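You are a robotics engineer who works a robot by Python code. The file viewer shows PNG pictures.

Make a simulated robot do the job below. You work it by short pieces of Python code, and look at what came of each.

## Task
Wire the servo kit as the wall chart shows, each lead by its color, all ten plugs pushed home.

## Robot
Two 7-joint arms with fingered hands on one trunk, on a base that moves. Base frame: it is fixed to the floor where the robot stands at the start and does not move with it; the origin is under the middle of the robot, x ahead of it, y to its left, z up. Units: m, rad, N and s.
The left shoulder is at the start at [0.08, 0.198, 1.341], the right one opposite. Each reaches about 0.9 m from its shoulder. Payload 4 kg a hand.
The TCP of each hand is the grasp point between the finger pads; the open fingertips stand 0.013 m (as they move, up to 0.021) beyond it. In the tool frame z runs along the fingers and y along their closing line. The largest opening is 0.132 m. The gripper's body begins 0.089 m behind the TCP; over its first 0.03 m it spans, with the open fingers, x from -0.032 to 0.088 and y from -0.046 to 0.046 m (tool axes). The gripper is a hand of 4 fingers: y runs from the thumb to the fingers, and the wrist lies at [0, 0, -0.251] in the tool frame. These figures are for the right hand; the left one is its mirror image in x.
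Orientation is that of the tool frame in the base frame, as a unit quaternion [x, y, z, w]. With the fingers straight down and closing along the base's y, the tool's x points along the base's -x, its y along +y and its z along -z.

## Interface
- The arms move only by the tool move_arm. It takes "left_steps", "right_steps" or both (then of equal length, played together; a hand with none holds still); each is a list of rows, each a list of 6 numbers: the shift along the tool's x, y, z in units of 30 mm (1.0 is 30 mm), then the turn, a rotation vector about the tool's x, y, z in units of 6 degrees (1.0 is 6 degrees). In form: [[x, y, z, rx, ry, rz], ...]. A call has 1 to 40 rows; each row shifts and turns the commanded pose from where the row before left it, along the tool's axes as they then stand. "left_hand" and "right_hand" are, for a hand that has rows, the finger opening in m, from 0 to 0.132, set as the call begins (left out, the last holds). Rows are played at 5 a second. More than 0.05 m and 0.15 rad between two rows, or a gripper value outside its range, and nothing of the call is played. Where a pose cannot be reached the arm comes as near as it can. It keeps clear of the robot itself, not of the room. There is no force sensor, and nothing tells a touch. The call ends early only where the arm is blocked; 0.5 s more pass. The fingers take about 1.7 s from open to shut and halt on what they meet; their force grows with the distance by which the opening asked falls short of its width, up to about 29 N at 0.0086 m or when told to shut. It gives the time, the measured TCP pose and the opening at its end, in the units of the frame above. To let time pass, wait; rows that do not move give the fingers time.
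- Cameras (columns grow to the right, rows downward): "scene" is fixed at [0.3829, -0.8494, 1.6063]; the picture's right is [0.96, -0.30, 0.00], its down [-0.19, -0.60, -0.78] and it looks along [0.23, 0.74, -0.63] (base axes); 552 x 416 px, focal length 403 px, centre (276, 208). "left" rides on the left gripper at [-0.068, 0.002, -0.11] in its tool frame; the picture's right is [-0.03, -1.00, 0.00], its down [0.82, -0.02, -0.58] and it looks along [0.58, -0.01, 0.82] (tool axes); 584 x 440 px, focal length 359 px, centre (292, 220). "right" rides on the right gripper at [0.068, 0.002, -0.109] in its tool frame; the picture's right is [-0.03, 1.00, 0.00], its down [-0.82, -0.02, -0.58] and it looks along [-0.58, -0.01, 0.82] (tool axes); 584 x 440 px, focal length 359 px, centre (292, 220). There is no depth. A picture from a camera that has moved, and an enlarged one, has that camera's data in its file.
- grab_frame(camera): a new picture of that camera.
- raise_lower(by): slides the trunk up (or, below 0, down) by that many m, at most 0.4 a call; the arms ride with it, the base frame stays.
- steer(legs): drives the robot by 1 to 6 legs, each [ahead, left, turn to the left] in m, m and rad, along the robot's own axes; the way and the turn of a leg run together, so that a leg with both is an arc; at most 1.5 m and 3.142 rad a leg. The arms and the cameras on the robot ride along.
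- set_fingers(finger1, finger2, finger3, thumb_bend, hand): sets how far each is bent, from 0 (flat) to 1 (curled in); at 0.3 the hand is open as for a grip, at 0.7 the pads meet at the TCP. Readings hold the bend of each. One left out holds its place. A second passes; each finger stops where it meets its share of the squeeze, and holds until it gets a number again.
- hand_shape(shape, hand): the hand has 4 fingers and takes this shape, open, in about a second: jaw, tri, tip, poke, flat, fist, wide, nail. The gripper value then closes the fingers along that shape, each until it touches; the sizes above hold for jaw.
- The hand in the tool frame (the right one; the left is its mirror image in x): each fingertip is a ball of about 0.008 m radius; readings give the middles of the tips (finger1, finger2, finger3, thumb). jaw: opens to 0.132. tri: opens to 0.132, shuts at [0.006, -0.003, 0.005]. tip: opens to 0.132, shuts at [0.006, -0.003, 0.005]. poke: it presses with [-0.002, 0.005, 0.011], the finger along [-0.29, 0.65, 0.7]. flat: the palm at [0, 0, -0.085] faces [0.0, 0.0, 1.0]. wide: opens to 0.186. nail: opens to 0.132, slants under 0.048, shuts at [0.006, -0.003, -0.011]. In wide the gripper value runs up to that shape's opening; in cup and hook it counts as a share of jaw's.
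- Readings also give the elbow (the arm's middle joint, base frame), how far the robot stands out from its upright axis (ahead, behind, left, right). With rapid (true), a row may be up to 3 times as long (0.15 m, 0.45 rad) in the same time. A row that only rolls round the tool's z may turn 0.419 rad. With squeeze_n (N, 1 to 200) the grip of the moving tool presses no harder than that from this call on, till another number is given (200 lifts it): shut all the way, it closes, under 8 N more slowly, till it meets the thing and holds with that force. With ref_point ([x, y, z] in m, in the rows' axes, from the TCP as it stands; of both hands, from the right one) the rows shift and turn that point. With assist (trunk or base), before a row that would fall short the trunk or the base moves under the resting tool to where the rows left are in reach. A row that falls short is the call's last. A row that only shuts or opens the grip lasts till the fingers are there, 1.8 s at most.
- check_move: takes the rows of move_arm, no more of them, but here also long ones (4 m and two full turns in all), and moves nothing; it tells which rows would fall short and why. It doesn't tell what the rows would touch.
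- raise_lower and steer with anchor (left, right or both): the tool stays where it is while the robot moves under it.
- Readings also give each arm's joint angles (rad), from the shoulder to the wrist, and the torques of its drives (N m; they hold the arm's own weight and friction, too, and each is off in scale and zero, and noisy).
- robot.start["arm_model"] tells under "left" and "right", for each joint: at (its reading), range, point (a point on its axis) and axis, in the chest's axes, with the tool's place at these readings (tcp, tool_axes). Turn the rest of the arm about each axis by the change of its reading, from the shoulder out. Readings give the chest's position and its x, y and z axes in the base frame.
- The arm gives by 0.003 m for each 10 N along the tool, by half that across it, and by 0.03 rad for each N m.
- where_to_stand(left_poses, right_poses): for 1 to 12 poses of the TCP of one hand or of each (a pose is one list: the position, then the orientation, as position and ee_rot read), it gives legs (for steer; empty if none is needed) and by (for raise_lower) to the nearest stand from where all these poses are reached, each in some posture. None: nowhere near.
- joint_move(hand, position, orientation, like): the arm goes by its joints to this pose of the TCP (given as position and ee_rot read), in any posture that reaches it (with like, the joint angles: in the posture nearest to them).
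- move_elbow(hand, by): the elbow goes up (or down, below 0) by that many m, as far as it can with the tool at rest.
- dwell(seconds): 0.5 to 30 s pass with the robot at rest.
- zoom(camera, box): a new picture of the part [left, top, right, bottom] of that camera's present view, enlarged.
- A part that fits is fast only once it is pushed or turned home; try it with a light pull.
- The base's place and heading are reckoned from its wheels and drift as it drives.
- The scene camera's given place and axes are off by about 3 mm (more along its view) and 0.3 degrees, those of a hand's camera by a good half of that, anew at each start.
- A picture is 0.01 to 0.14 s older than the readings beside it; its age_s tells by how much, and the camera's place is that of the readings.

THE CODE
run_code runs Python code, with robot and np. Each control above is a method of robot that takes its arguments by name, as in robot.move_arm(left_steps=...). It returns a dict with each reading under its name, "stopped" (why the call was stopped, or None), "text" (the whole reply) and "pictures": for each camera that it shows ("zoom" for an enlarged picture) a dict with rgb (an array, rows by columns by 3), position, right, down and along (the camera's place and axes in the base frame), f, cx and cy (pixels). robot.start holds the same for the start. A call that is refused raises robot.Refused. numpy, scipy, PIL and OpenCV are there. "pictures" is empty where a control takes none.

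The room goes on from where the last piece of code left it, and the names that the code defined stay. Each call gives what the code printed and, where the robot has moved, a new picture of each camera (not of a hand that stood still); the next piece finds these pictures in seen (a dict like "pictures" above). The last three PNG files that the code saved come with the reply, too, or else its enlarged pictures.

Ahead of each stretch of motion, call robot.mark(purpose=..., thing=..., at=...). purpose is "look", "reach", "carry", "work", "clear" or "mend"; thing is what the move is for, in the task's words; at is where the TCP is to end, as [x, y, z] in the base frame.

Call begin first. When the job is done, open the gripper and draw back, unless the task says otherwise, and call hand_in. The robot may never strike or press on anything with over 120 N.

Request:
begin()

```text
The code runs in /workdir/runs/start0.
clock: 0.0
left_position: [0.3925, 0.4432, 0.9861]
left_ee_rot: [0.0, 1.0, -0.001, -0.001]
left_opening: 0.1322
left_shape: jaw
left_bend: [0.3, 0.3, 0.3, 0.3]
left_fingertips: [[-0.0181, 0.0739, 0.0044], [0.0185, 0.0746, 0.0052], [0.0175, -0.0732, 0.0051], [-0.0182, -0.0744, 0.0051]]
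left_joint angles: [0.668, -0.323, 1.361, 1.021, 1.854, 2.854, 2.756]
left_joint torques: [0.28, 6.3, 11.81, 5.84, 0.06, -0.11, 0.03]
left_elbow: [0.1671, 0.2675, 1.1266]
right_position: [0.3484, -0.4912, 0.9865]
right_ee_rot: [0.0, 1.0, 0.0, 0.0]
right_opening: 0.1317
right_shape: jaw
right_bend: [0.3, 0.3, 0.3, 0.3]
right_fingertips: [[0.018, 0.0738, 0.005], [-0.0177, 0.0733, 0.0049], [-0.017, -0.0743, 0.0047], [0.0175, -0.0738, 0.0053]]
right_joint angles: [0.834, -0.442, 1.655, 0.721, 2.15, 2.508, -0.255]
right_joint torques: [0.29, 8.53, 13.57, 6.93, 0.06, 0.02, -0.07]
right_elbow: [0.1467, -0.2703, 1.1632]
trunk travel left (down, up): [-0.75, 0.09]
robot x, y, heading: [-0.0023, 0.0007, -0.002]
stands out: [0.487, 0.275, 0.526, 0.574]
chest position: [0.0023, -0.0004, 1.3402]
chest axes: [[1.0, 0.0, -0.0014], [0.0, 1.0, 0.0001], [0.0014, -0.0001, 1.0]]
at 0 s; pictures: scene, right, left
```

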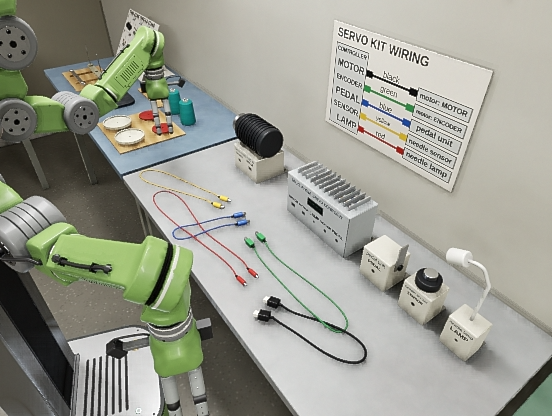

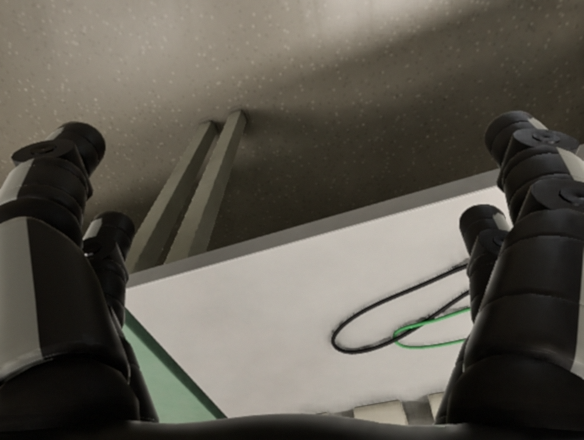

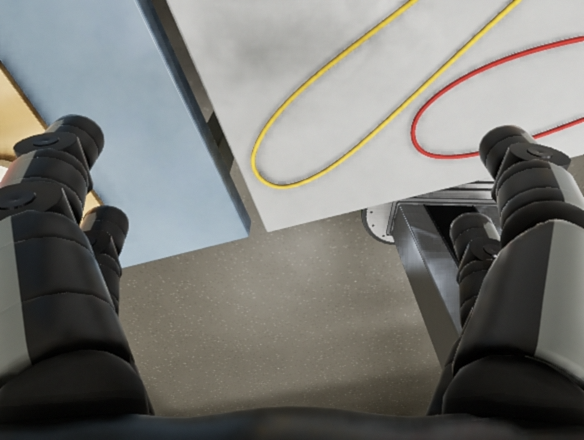

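```python
from PIL import Image
import json
print(robot.start.keys())
for k,v in robot.start['pictures'].items():
    print(k,{a:b for a,b in v.items() if a!='rgb'})
print(robot.start['arm_model'])
def sv(r,name,key='zoom'):
    Image.fromarray(np.asarray(r['pictures'][key]['rgb']).astype('uint8')).save(name)
r=robot.zoom(camera='scene',box=[320,15,500,195]); sv(r,'a.png')
print({a:b for a,b in r['pictures']['zoom'].items() if a!='rgb'}, r['pictures']['zoom']['rgb'].shape)
r=robot.zoom(camera='scene',box=[280,155,400,260]); sv(r,'b.png')
r=robot.zoom(camera='scene',box=[350,225,510,370]); sv(r,'c.png')
```

```text
dict_keys(['stopped', 'text', 'clock', 'left_position', 'left_ee_rot', 'left_opening', 'left_shape', 'left_bend', 'left_fingertips', 'left_joint angles', 'left_joint torques', 'left_elbow', 'right_position', 'right_ee_rot', 'right_opening', 'right_shape', 'right_bend', 'right_fingertips', 'right_joint angles', 'right_joint torques', 'right_elbow', 'trunk travel left (down, up)', 'robot x, y, heading', 'stands out', 'chest position', 'chest axes', 'pictures', 'arm_model'])
scene {'position': array([ 0.3829, -0.8494,  1.6063]), 'right': array([ 0.9552, -0.296 ,  0.    ]), 'down': array([-0.186 , -0.6001, -0.778 ]), 'along': array([ 0.2303,  0.7431, -0.6283]), 'f': 403.4, 'cx': 276.0, 'cy': 208.0, 'age_s': 0.028}
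right {'position': array([ 0.2781, -0.4888,  1.0974]), 'right': array([ 2.450e-02,  9.997e-01, -2.000e-04]), 'down': array([ 0.8173, -0.02  ,  0.5758]), 'along': array([ 0.5757, -0.0143, -0.8176]), 'f': 358.9, 'cx': 292.0, 'cy': 220.0, 'age_s': 0.03}
left {'position': array([0.4617, 0.4449, 1.0952]), 'right': array([ 0.0257, -0.9997,  0.0017]), 'down': array([-0.8152, -0.02  ,  0.5789]), 'along': array([-0.5787, -0.0163, -0.8153]), 'f': 358.9, 'cx': 292.0, 'cy': 220.0, 'age_s': 0.042}
{'left': {'at': [0.66759, -0.32289, 1.36153, 1.02049, 1.85284, 2.85414, 2.75587], 'range': [[-1.8675, 1.8675], [-1.15192, 2.16421], [-0.45379, 1.65806], [0.03491, 2.56563], [-2.86234, 2.86234], [-2.86234, 2.86234], [-3.00197, 3.00197]], 'point': [[0.0779, 0.1976, 0.1003], [0.0781, 0.1976, 0.0002], [0.0365, 0.1646, -0.1591], [0.1645, 0.2655, -0.2131], [0.2455, 0.3294, -0.199], [0.3893, 0.4428, -0.1014], [0.3894, 0.4428, -0.1714]], 'axis': [[-0.0014, 0.0001, 1.0], [0.6191, -0.7853, 0.0009], [0.6191, -0.7853, 0.0009], [0.6191, -0.7853, 0.0009], [-0.6928, -0.5468, -0.4702], [-0.8032, -0.3258, 0.4987], [-0.0019, 0.0, 1.0]], 'slides': [False, False, False, False, False, False, False], 'tcp': [0.3897, 0.4428, -0.3528], 'tool_axes': [[-1.0, 0.0, -0.0019], [0.0, 1.0, 0.0], [0.0019, 0.0, -1.0]]}, 'right': {'at': [0.83427, -0.44209, 1.65527, 0.72047, 2.15077, 2.50874, -0.25447], 'range': [[-1.8675, 1.8675], [-1.15192, 2.16421], [-0.45379, 1.65806], [0.03491, 2.56563], [-2.86234, 2.86234], [-2.86234, 2.86234], [-3.00197, 3.00197]], 'point': [[0.0779, -0.1974, 0.1003], [0.0781, -0.1974, 0.0003], [0.03, -0.1442, -0.1516], [0.1442, -0.2701, -0.1765], [0.2141, -0.3472, -0.1754], [0.3443, -0.4909, -0.1015], [0.3445, -0.4909, -0.1715]], 'axis': [[0.0014, -0.0001, -1.0], [-0.7408, -0.6718, -0.001], [-0.7408,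 -0.6718, -0.001], [-0.7408, -0.6718, -0.001], [0.6275, -0.6925, 0.3559], [0.8391, -0.218, -0.4984], [0.0021, -0.0002, -1.0]], 'slides': [False, False, False, False, False, False, False], 'tcp': [0.3448, -0.4909, -0.3529], 'tool_axes': [[-1.0, 0.0, -0.0021], [0.0, 1.0, -0.0002], [0.0021, -0.0002, -1.0]]}}
{'position': array([ 0.3829, -0.8494,  1.6063]), 'right': array([ 0.9552, -0.296 ,  0.    ]), 'down': array([-0.186 , -0.6001, -0.778 ]), 'along': array([ 0.2303,  0.7431, -0.6283]), 'f': 932.3, 'cx': -33.7, 'cy': 446.0, 'age_s': 0.028} (416, 552, 3)
at 0 s; pictures: a.png, b.png, c.png
```

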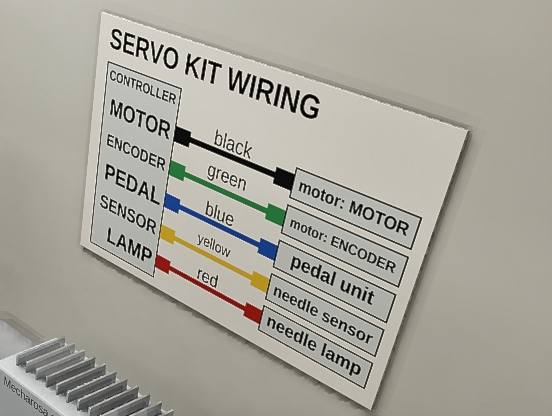

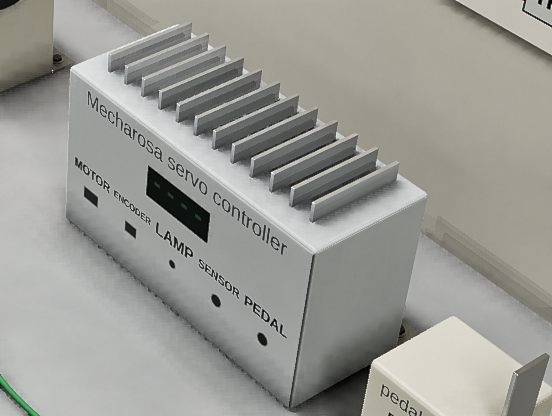

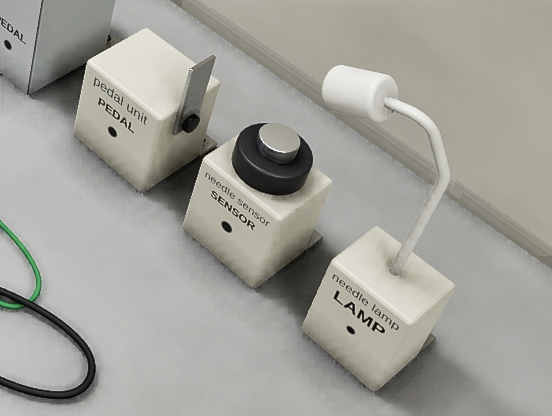

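```python
r=robot.zoom(camera='scene',box=[215,105,305,190]); sv(r,'a.png')
r=robot.zoom(camera='scene',box=[195,185,285,255]); sv(r,'b.png')
r=robot.zoom(camera='scene',box=[220,255,310,330]); sv(r,'c.png')
```

```text
at 0 s; pictures: a.png, b.png, c.png
```

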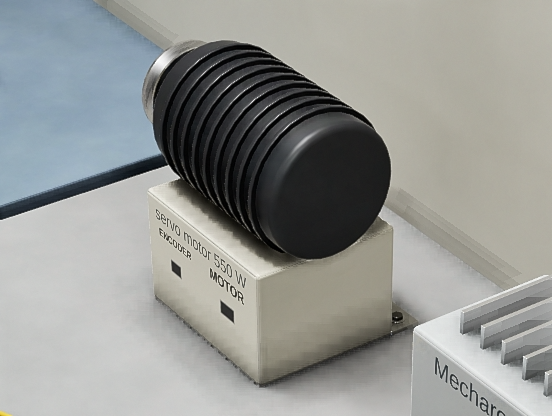

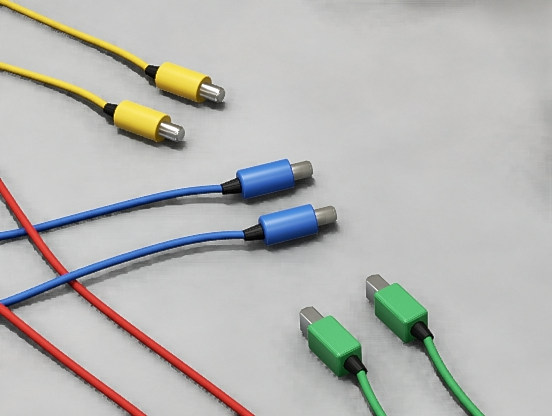

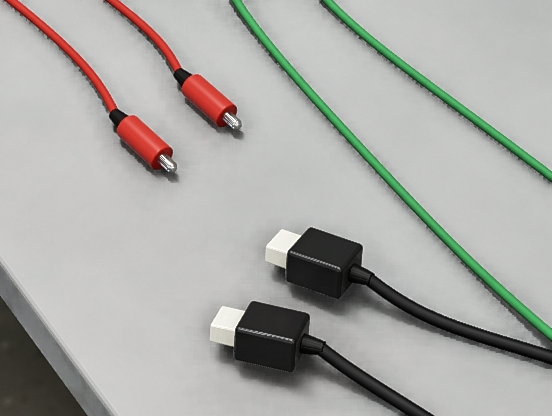

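```python
def zoom(cam,box,name=None):
    r=robot.zoom(camera=cam,box=box)
    p=r['pictures']['zoom']
    if name: Image.fromarray(np.asarray(p['rgb']).astype('uint8')).save(name)
    return p
from PIL import ImageDraw
def up(p,name,box=None,s=2):
    im=Image.fromarray(np.asarray(p['rgb']).astype('uint8'))
    if box: im=im.crop(box)
    im=im.resize((int(im.width*s),int(im.height*s)),Image.BICUBIC); im.save(name)
p=zoom('scene',[205,187,255,232]); up(p,'a.png')
print(p['f'])
p=zoom('scene',[235,222,280,256]); up(p,'b.png')
p=zoom('scene',[230,260,290,328]); up(p,'c.png')
```

```text
3729.3
at 0 s; pictures: a.png, b.png, c.png
```

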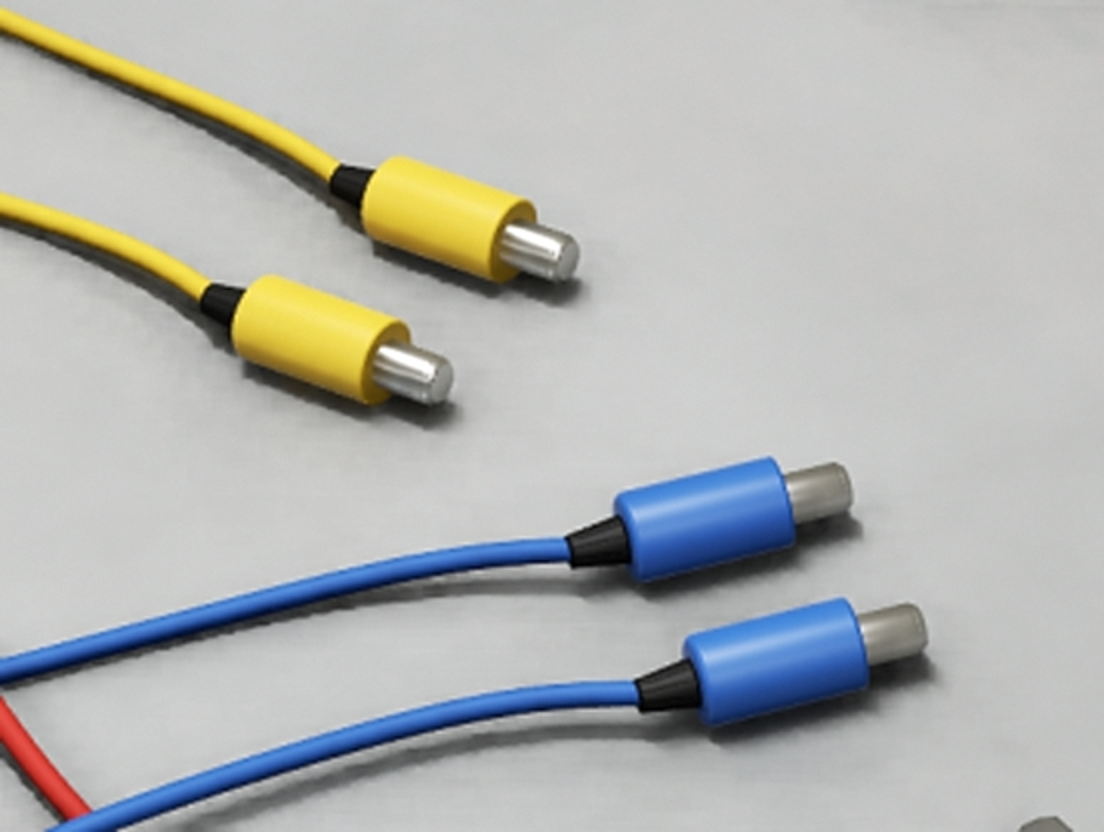

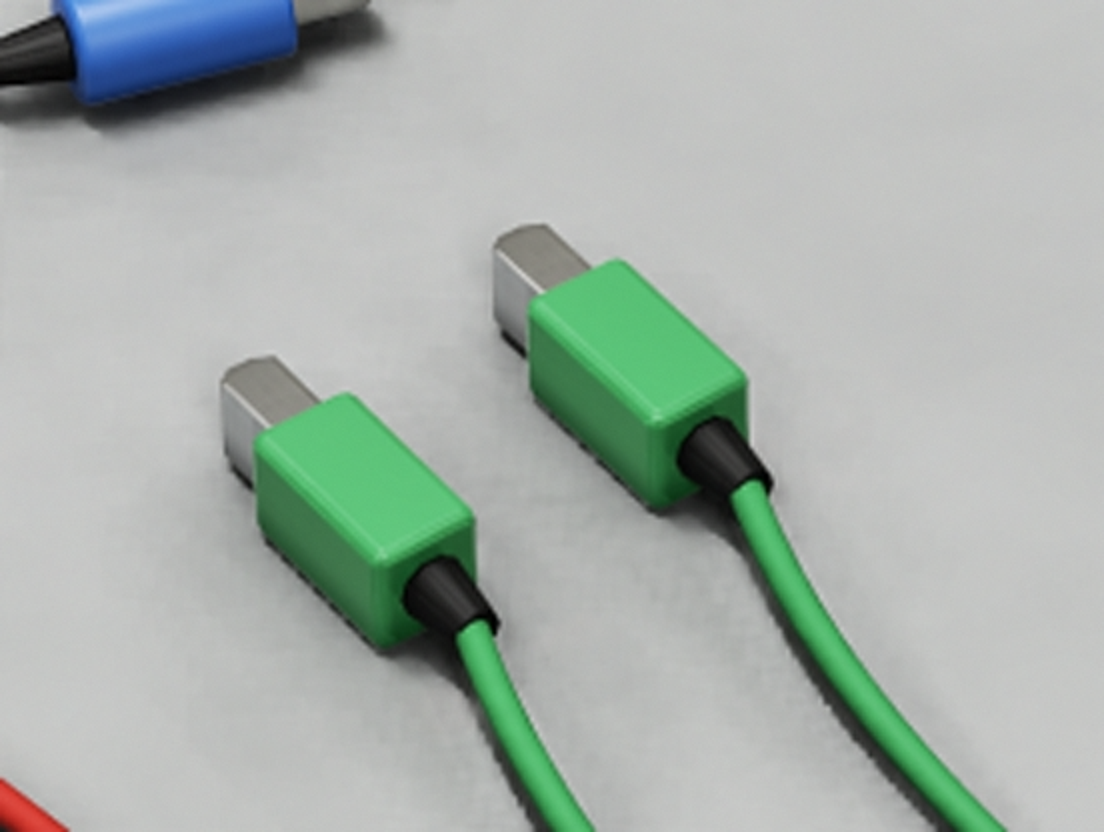

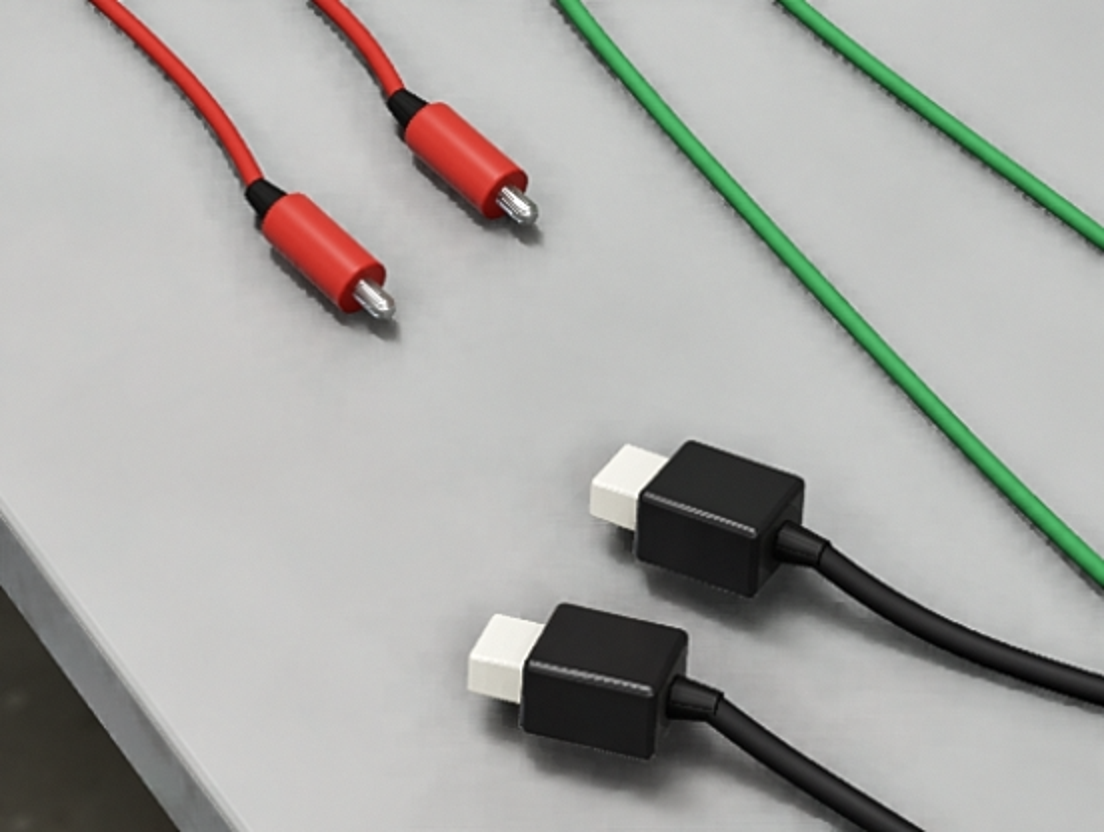

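```python
S0=robot.start['pictures']
def ray(p,u,v):
    d=np.array(p['along'])+np.array(p['right'])*(u-p['cx'])/p['f']+np.array(p['down'])*(v-p['cy'])/p['f']
    return np.array(p['position'],float),d/np.linalg.norm(d)
def onz(p,u,v,z):
    o,d=ray(p,u,v); return o+d*(z-o[2])/d[2]
def tri(*obs):
    A=np.zeros((3,3));b=np.zeros(3);R=[]
    for p,u,v in obs:
        o,d=ray(p,u,v);M=np.eye(3)-np.outer(d,d);A+=M;b+=M@o;R.append((M,o))
    x=np.linalg.solve(A,b); return x,[round(float(np.linalg.norm(M@(x-o))),4) for M,o in R]
def proj(p,X):
    d=np.array(X)-np.array(p['position']); z=d@np.array(p['along'])
    return np.array([p['cx']+p['f']*(d@np.array(p['right']))/z,p['cy']+p['f']*(d@np.array(p['down']))/z])
np.set_printoptions(precision=4,suppress=True)
pa=zoom('scene',[110,155,180,207]); up(pa,'a.png')
pb=zoom('left',[220,140,340,250]); up(pb,'b.png')
pc=zoom('scene',[288,190,348,250]); up(pc,'c.png')
```

```text
at 0 s; pictures: a.png, b.png, c.png
```

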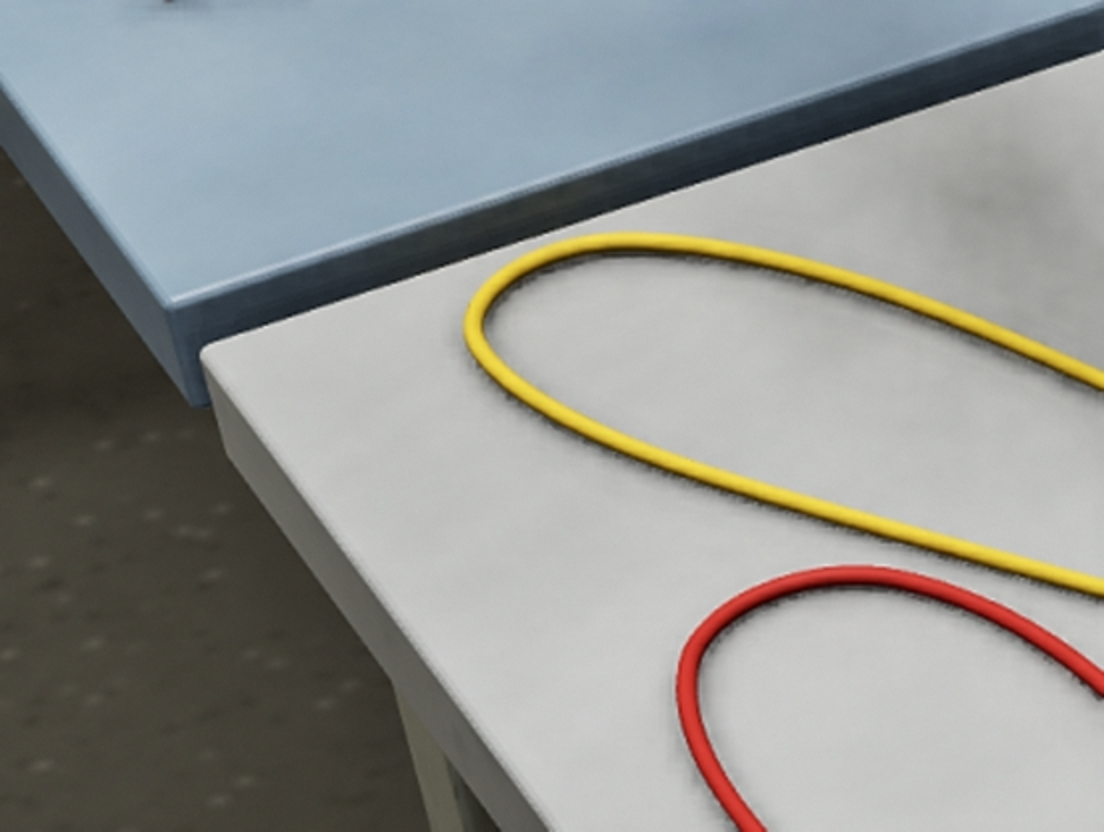

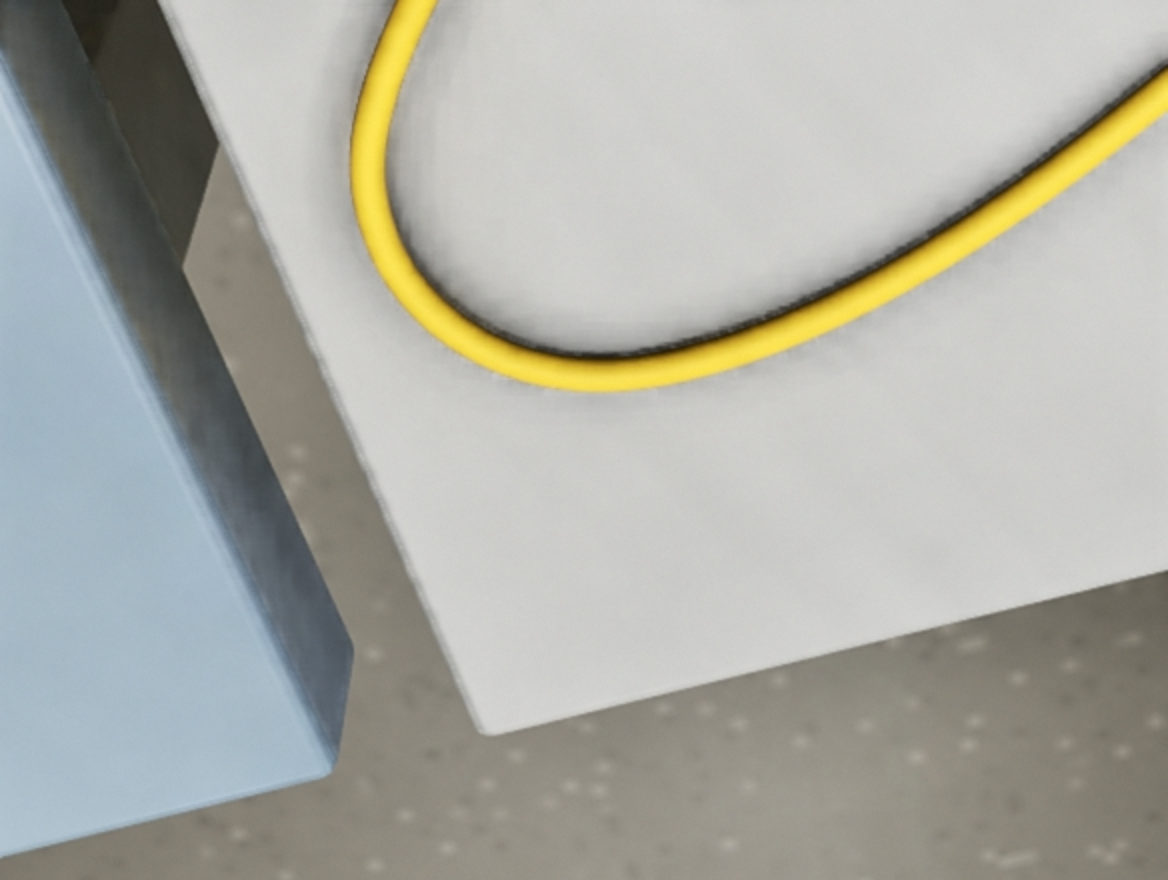

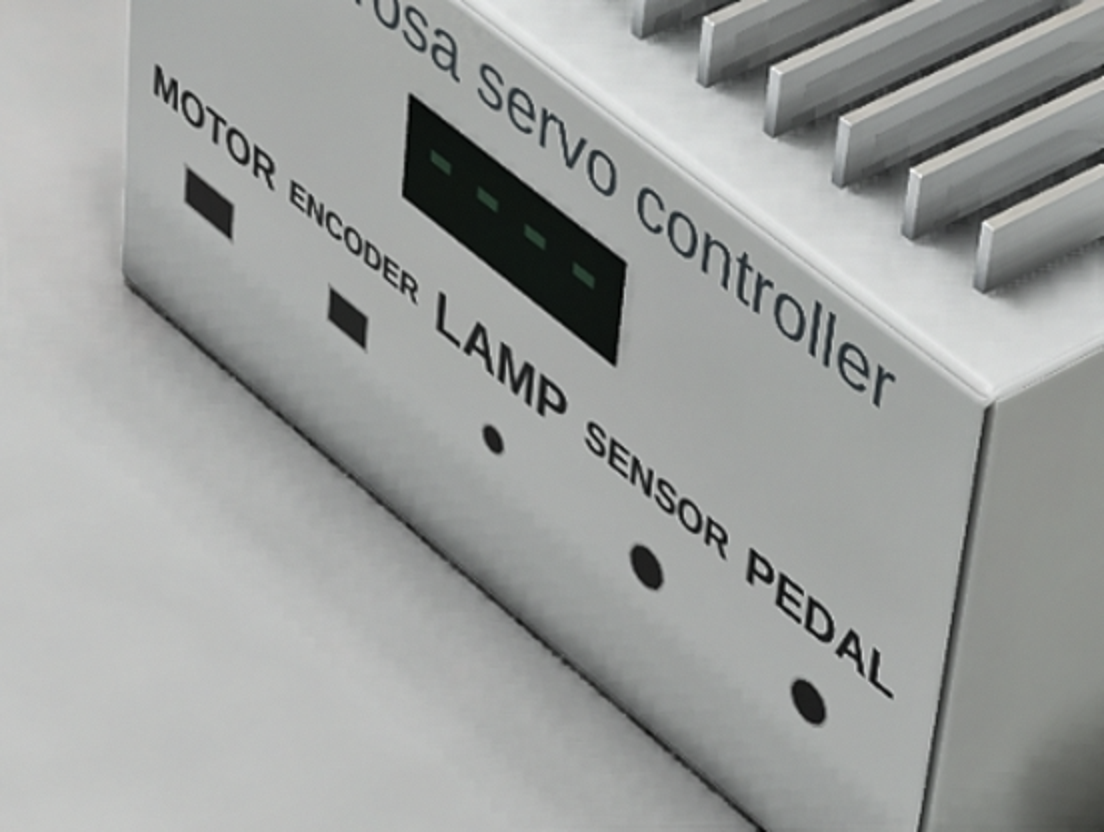

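```python
print(tri((pa,203/2,350/2),(pb,482/2,735/2)))
print(tri((pa,170/2,305/2),(pb,332/2,772/2)))
import cv2
from scipy.spatial import cKDTree
def mask_pts(p,fn):
    hsv=cv2.cvtColor(np.asarray(p['rgb']).astype('uint8'),cv2.COLOR_RGB2HSV).astype(int)
    m=fn(hsv[...,0],hsv[...,1],hsv[...,2]); v,u=np.nonzero(m); return u+0.0,v+0.0
def onz_many(p,u,v,z):
    d=np.array(p['along'])[None]+np.outer((u-p['cx'])/p['f'],p['right'])+np.outer((v-p['cy'])/p['f'],p['down'])
    o=np.array(p['position']); return o+d*((z-o[2])/d[:,2])[:,None]
Y=lambda h,s,v:(h>18)&(h<32)&(s>130)&(v>130)
ua,va=mask_pts(pa,Y); ub,vb=mask_pts(pb,Y)
for z in np.arange(0.76,0.86,0.004):
    A=onz_many(pa,ua,va,z);B=onz_many(pb,ub,vb,z)
    print(round(z,3),cKDTree(A).query(B[::5])[0].mean())
```

```text
(array([0.2132, 0.4668, 0.7746]), [0.0032, 0.0032])
(array([0.206 , 0.4883, 0.7745]), [0.0032, 0.0032])
0.76 0.017559831679596894
0.764 0.013946672781018925
0.768 0.010031598584905342
0.772 0.0061088760941752996
0.776 0.0031375944639714494
0.78 0.0031090900342625126
0.784 0.0056167758196312405
0.788 0.009271952370431618
0.792 0.013276511769814415
0.796 0.017299313954610082
0.8 0.021108130985188517
0.804 0.022947393519214047
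0.808 0.023324003109002345
0.812 0.0242640504357557
0.816 0.025943240927806966
0.82 0.028662623394054485
0.824 0.03301646711992778
0.828 0.03919005888839134
0.832 0.045768028920915506
0.836 0.05236816921504521
0.84 0.05898546290294694
0.844 0.06561607242748693
0.848 0.07225835118005301
0.852 0.07890999751992907
0.856 0.08556833349220656
at 0 s; pictures: none, as the robot has not moved
```

```python
ZT=0.775
def topview(ps,z,xr,yr,res=0.001):
    xs=np.arange(xr[1],xr[0],-res); ys=np.arange(yr[1],yr[0],-res)
    X,Yy=np.meshgrid(xs,ys,indexing='ij'); P=np.stack([X,Yy,np.full_like(X,z)],-1)
    out=np.zeros(X.shape+(3,),'uint8')
    for p in ps:
        d=P-np.array(p['position']); zz=d@np.array(p['along'])
        u=p['cx']+p['f']*(d@np.array(p['right']))/zz; v=p['cy']+p['f']*(d@np.array(p['down']))/zz
        img=np.asarray(p['rgb']).astype('uint8')
        ok=(u>1)&(v>1)&(u<img.shape[1]-2)&(v<img.shape[0]-2)&(zz>0)
        w=cv2.remap(img,(u-.5).astype('float32'),(v-.5).astype('float32'),cv2.INTER_CUBIC); out[ok]=w[ok]
    im=Image.fromarray(out); dr=ImageDraw.Draw(im)
    for x in np.arange(np.ceil(xr[0]*10)/10,xr[1],0.1):
        r=(xr[1]-x)/res; dr.line([0,r,im.width,r],fill=(0,255,255),width=1); dr.text((2,r),f'x={x:.1f}',fill=(255,0,255))
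    for y in np.arange(np.ceil(yr[0]*10)/10,yr[1],0.1):
        c=(yr[1]-y)/res; dr.line([c,0,c,im.height],fill=(0,255,255),width=1); dr.text((c+2,2),f'y={y:.1f}',fill=(255,0,255))
    return im
def tiles():
    T=[]
    for u in range(100,552,150):
        for v in range(100,416,110):
            T.append(zoom('scene',[u,v,min(u+165,552),min(v+124,416)]))
    return T
T0=tiles()
topview([S0['scene']]+T0,ZT,(0.1,1.1),(-0.8,0.6)).save('a.png')
```

```text
at 0 s; pictures: a.png
```

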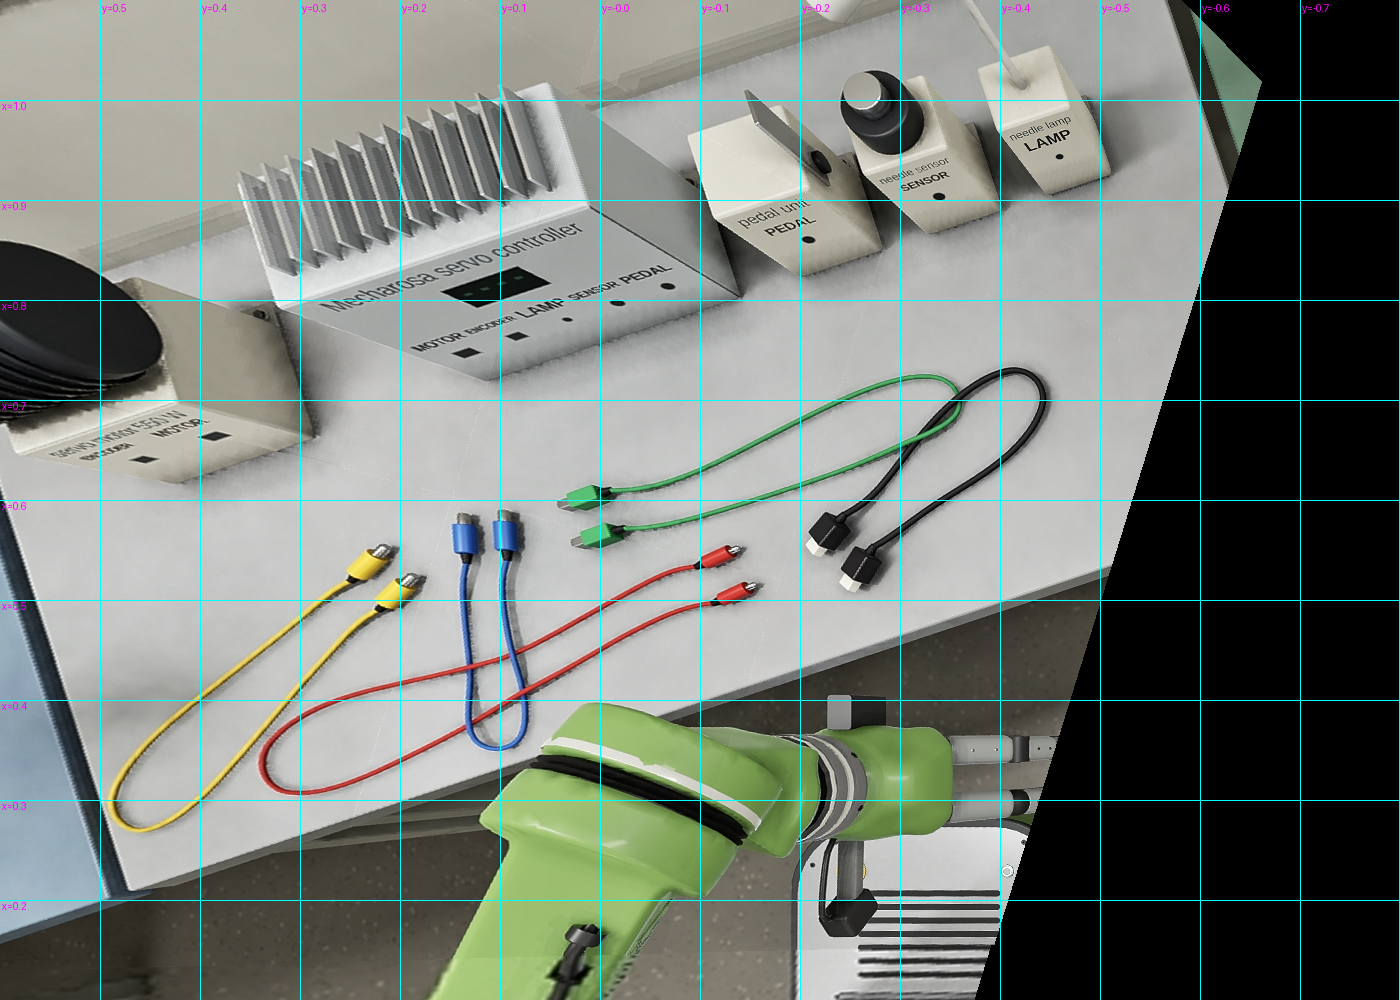

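```python
p=zoom('scene',[90,270,250,416]); up(p,'a.png')
p=zoom('scene',[115,20,205,145]); up(p,'b.png')
up(S0['right'],'c.png')
```

```text
at 0 s; pictures: a.png, b.png, c.png
```

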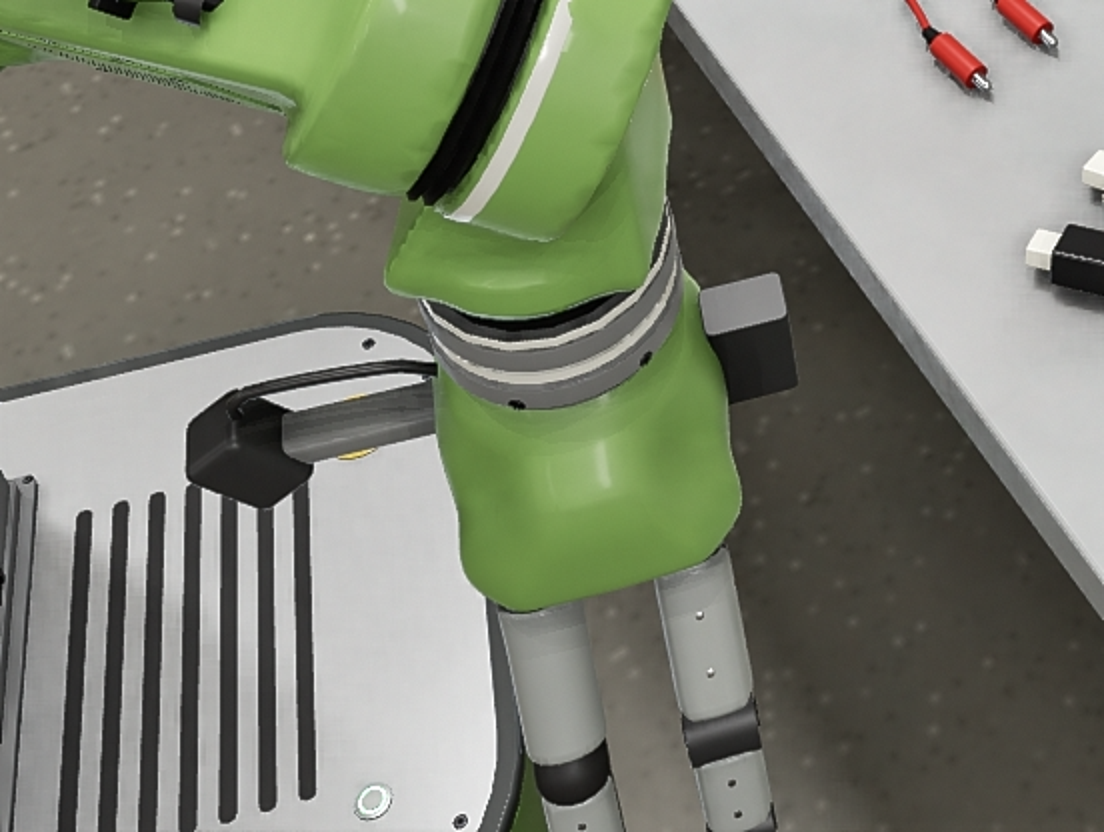

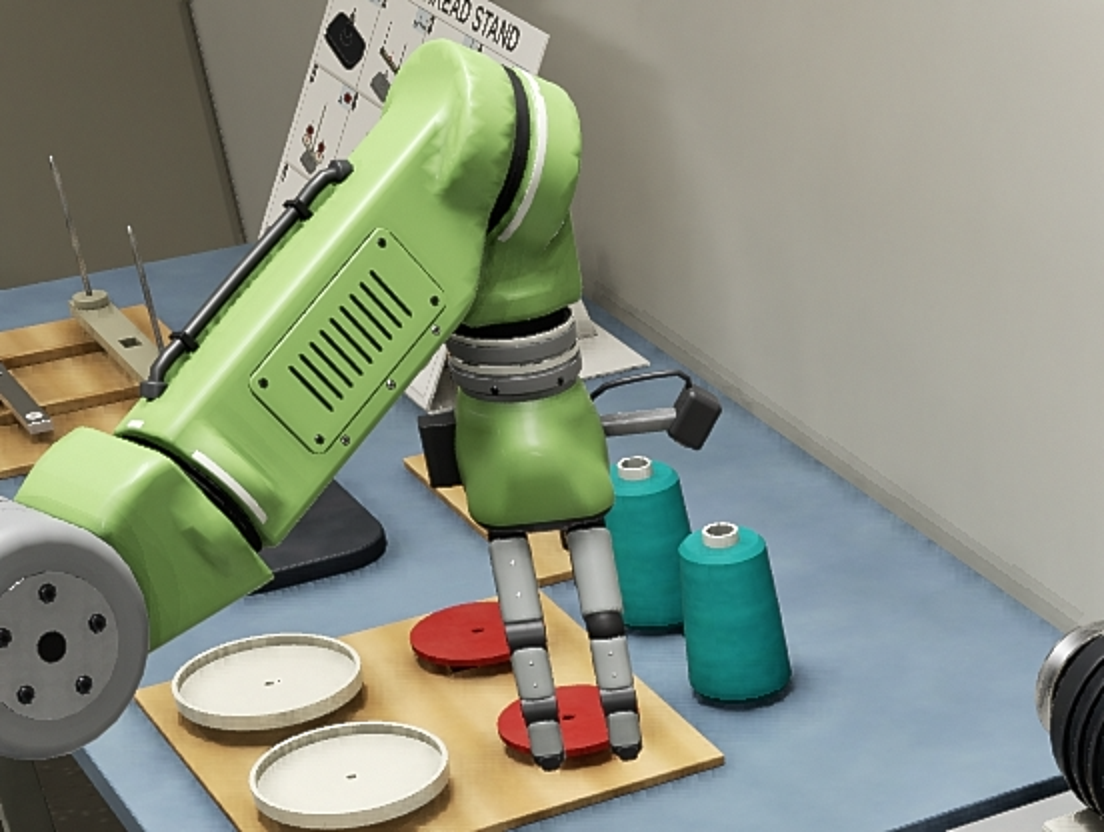

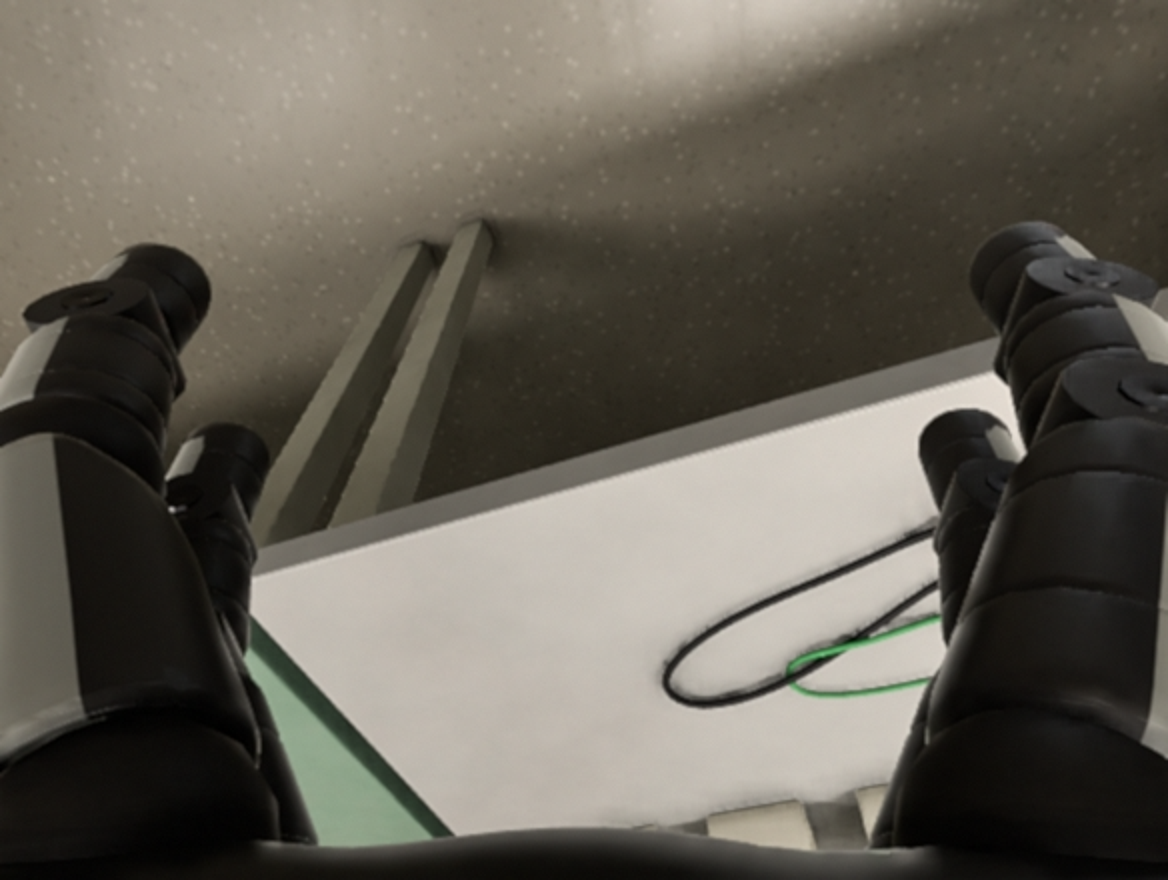

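```python
Z0={}
Z0['ctlL']=zoom('scene',[283,190,339,232]); up(Z0['ctlL'],'a.png')
Z0['ctlR']=zoom('scene',[305,215,361,260]); up(Z0['ctlR'],'b.png')
Z0['mot']=zoom('scene',[225,143,281,187]); up(Z0['mot'],'c.png')
Z0['ped']=zoom('scene',[355,250,411,294])
Z0['sen']=zoom('scene',[393,280,449,326])
Z0['lam']=zoom('scene',[432,315,492,364])
```

```text
at 0 s; pictures: a.png, b.png, c.png
```

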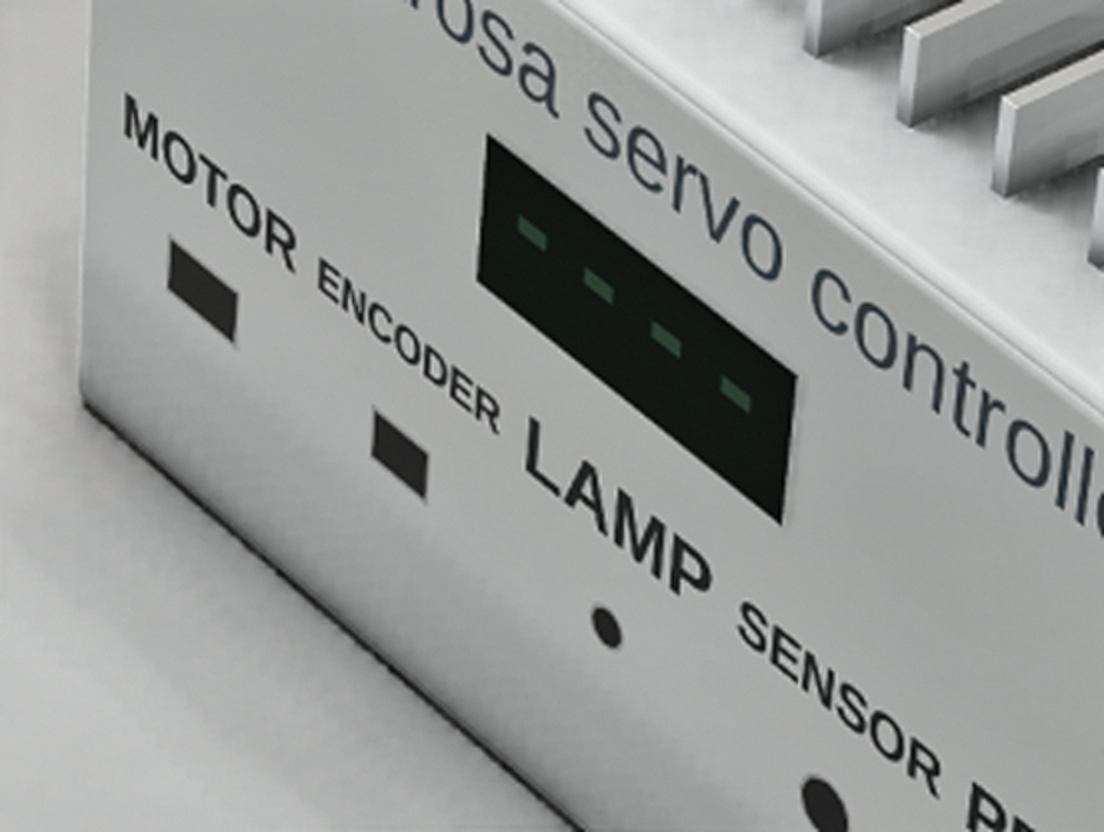

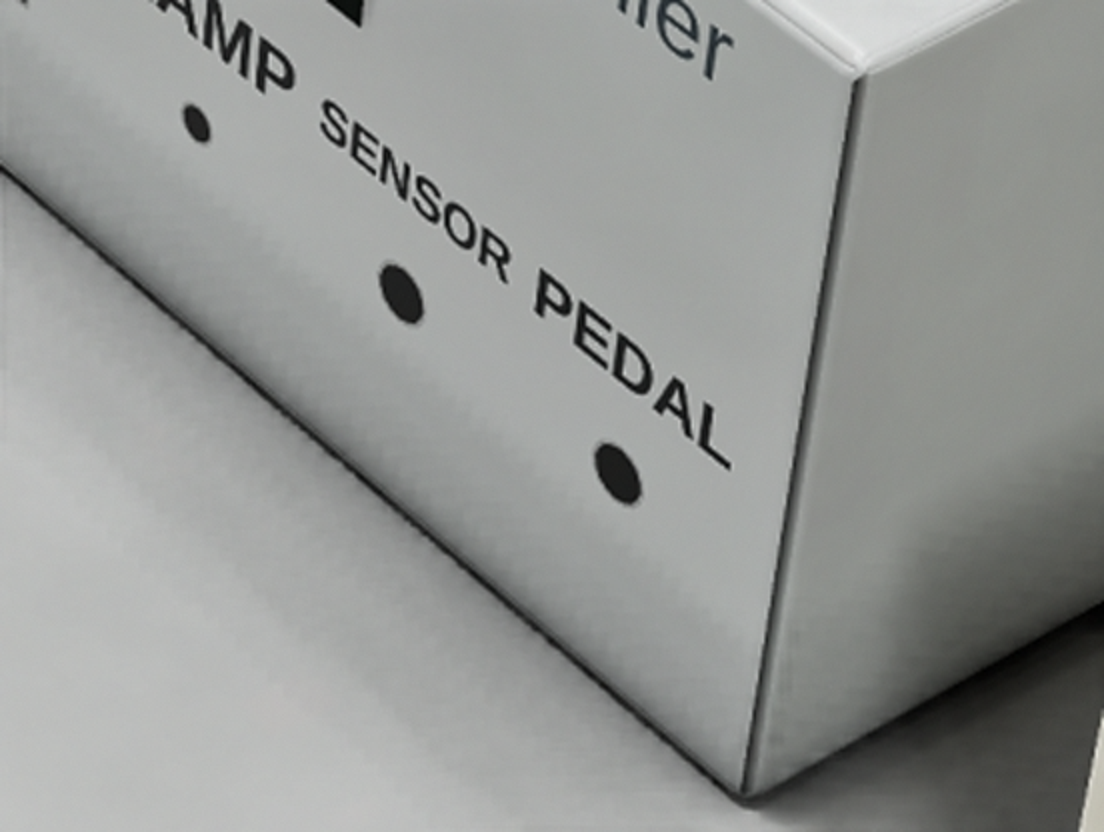

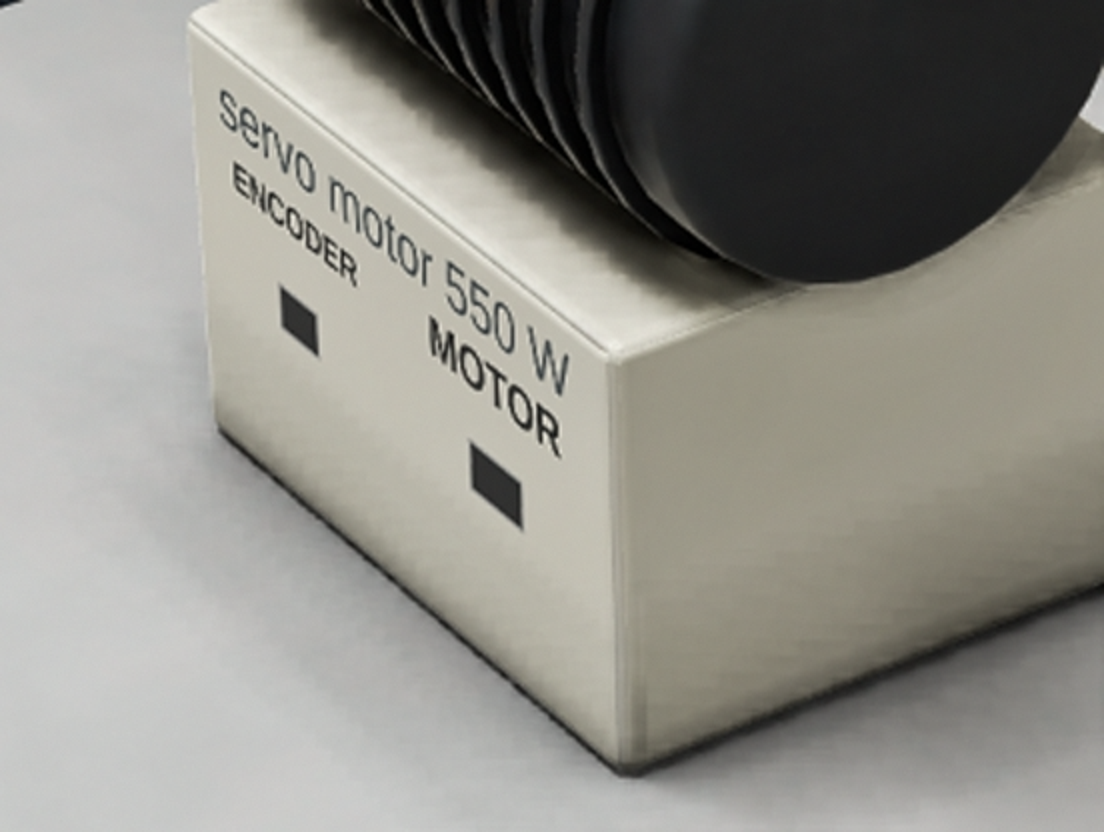

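```python
up(Z0['ped'],'a.png');up(Z0['sen'],'b.png');up(Z0['lam'],'c.png')
```

```text
at 0 s; pictures: a.png, b.png, c.png
```

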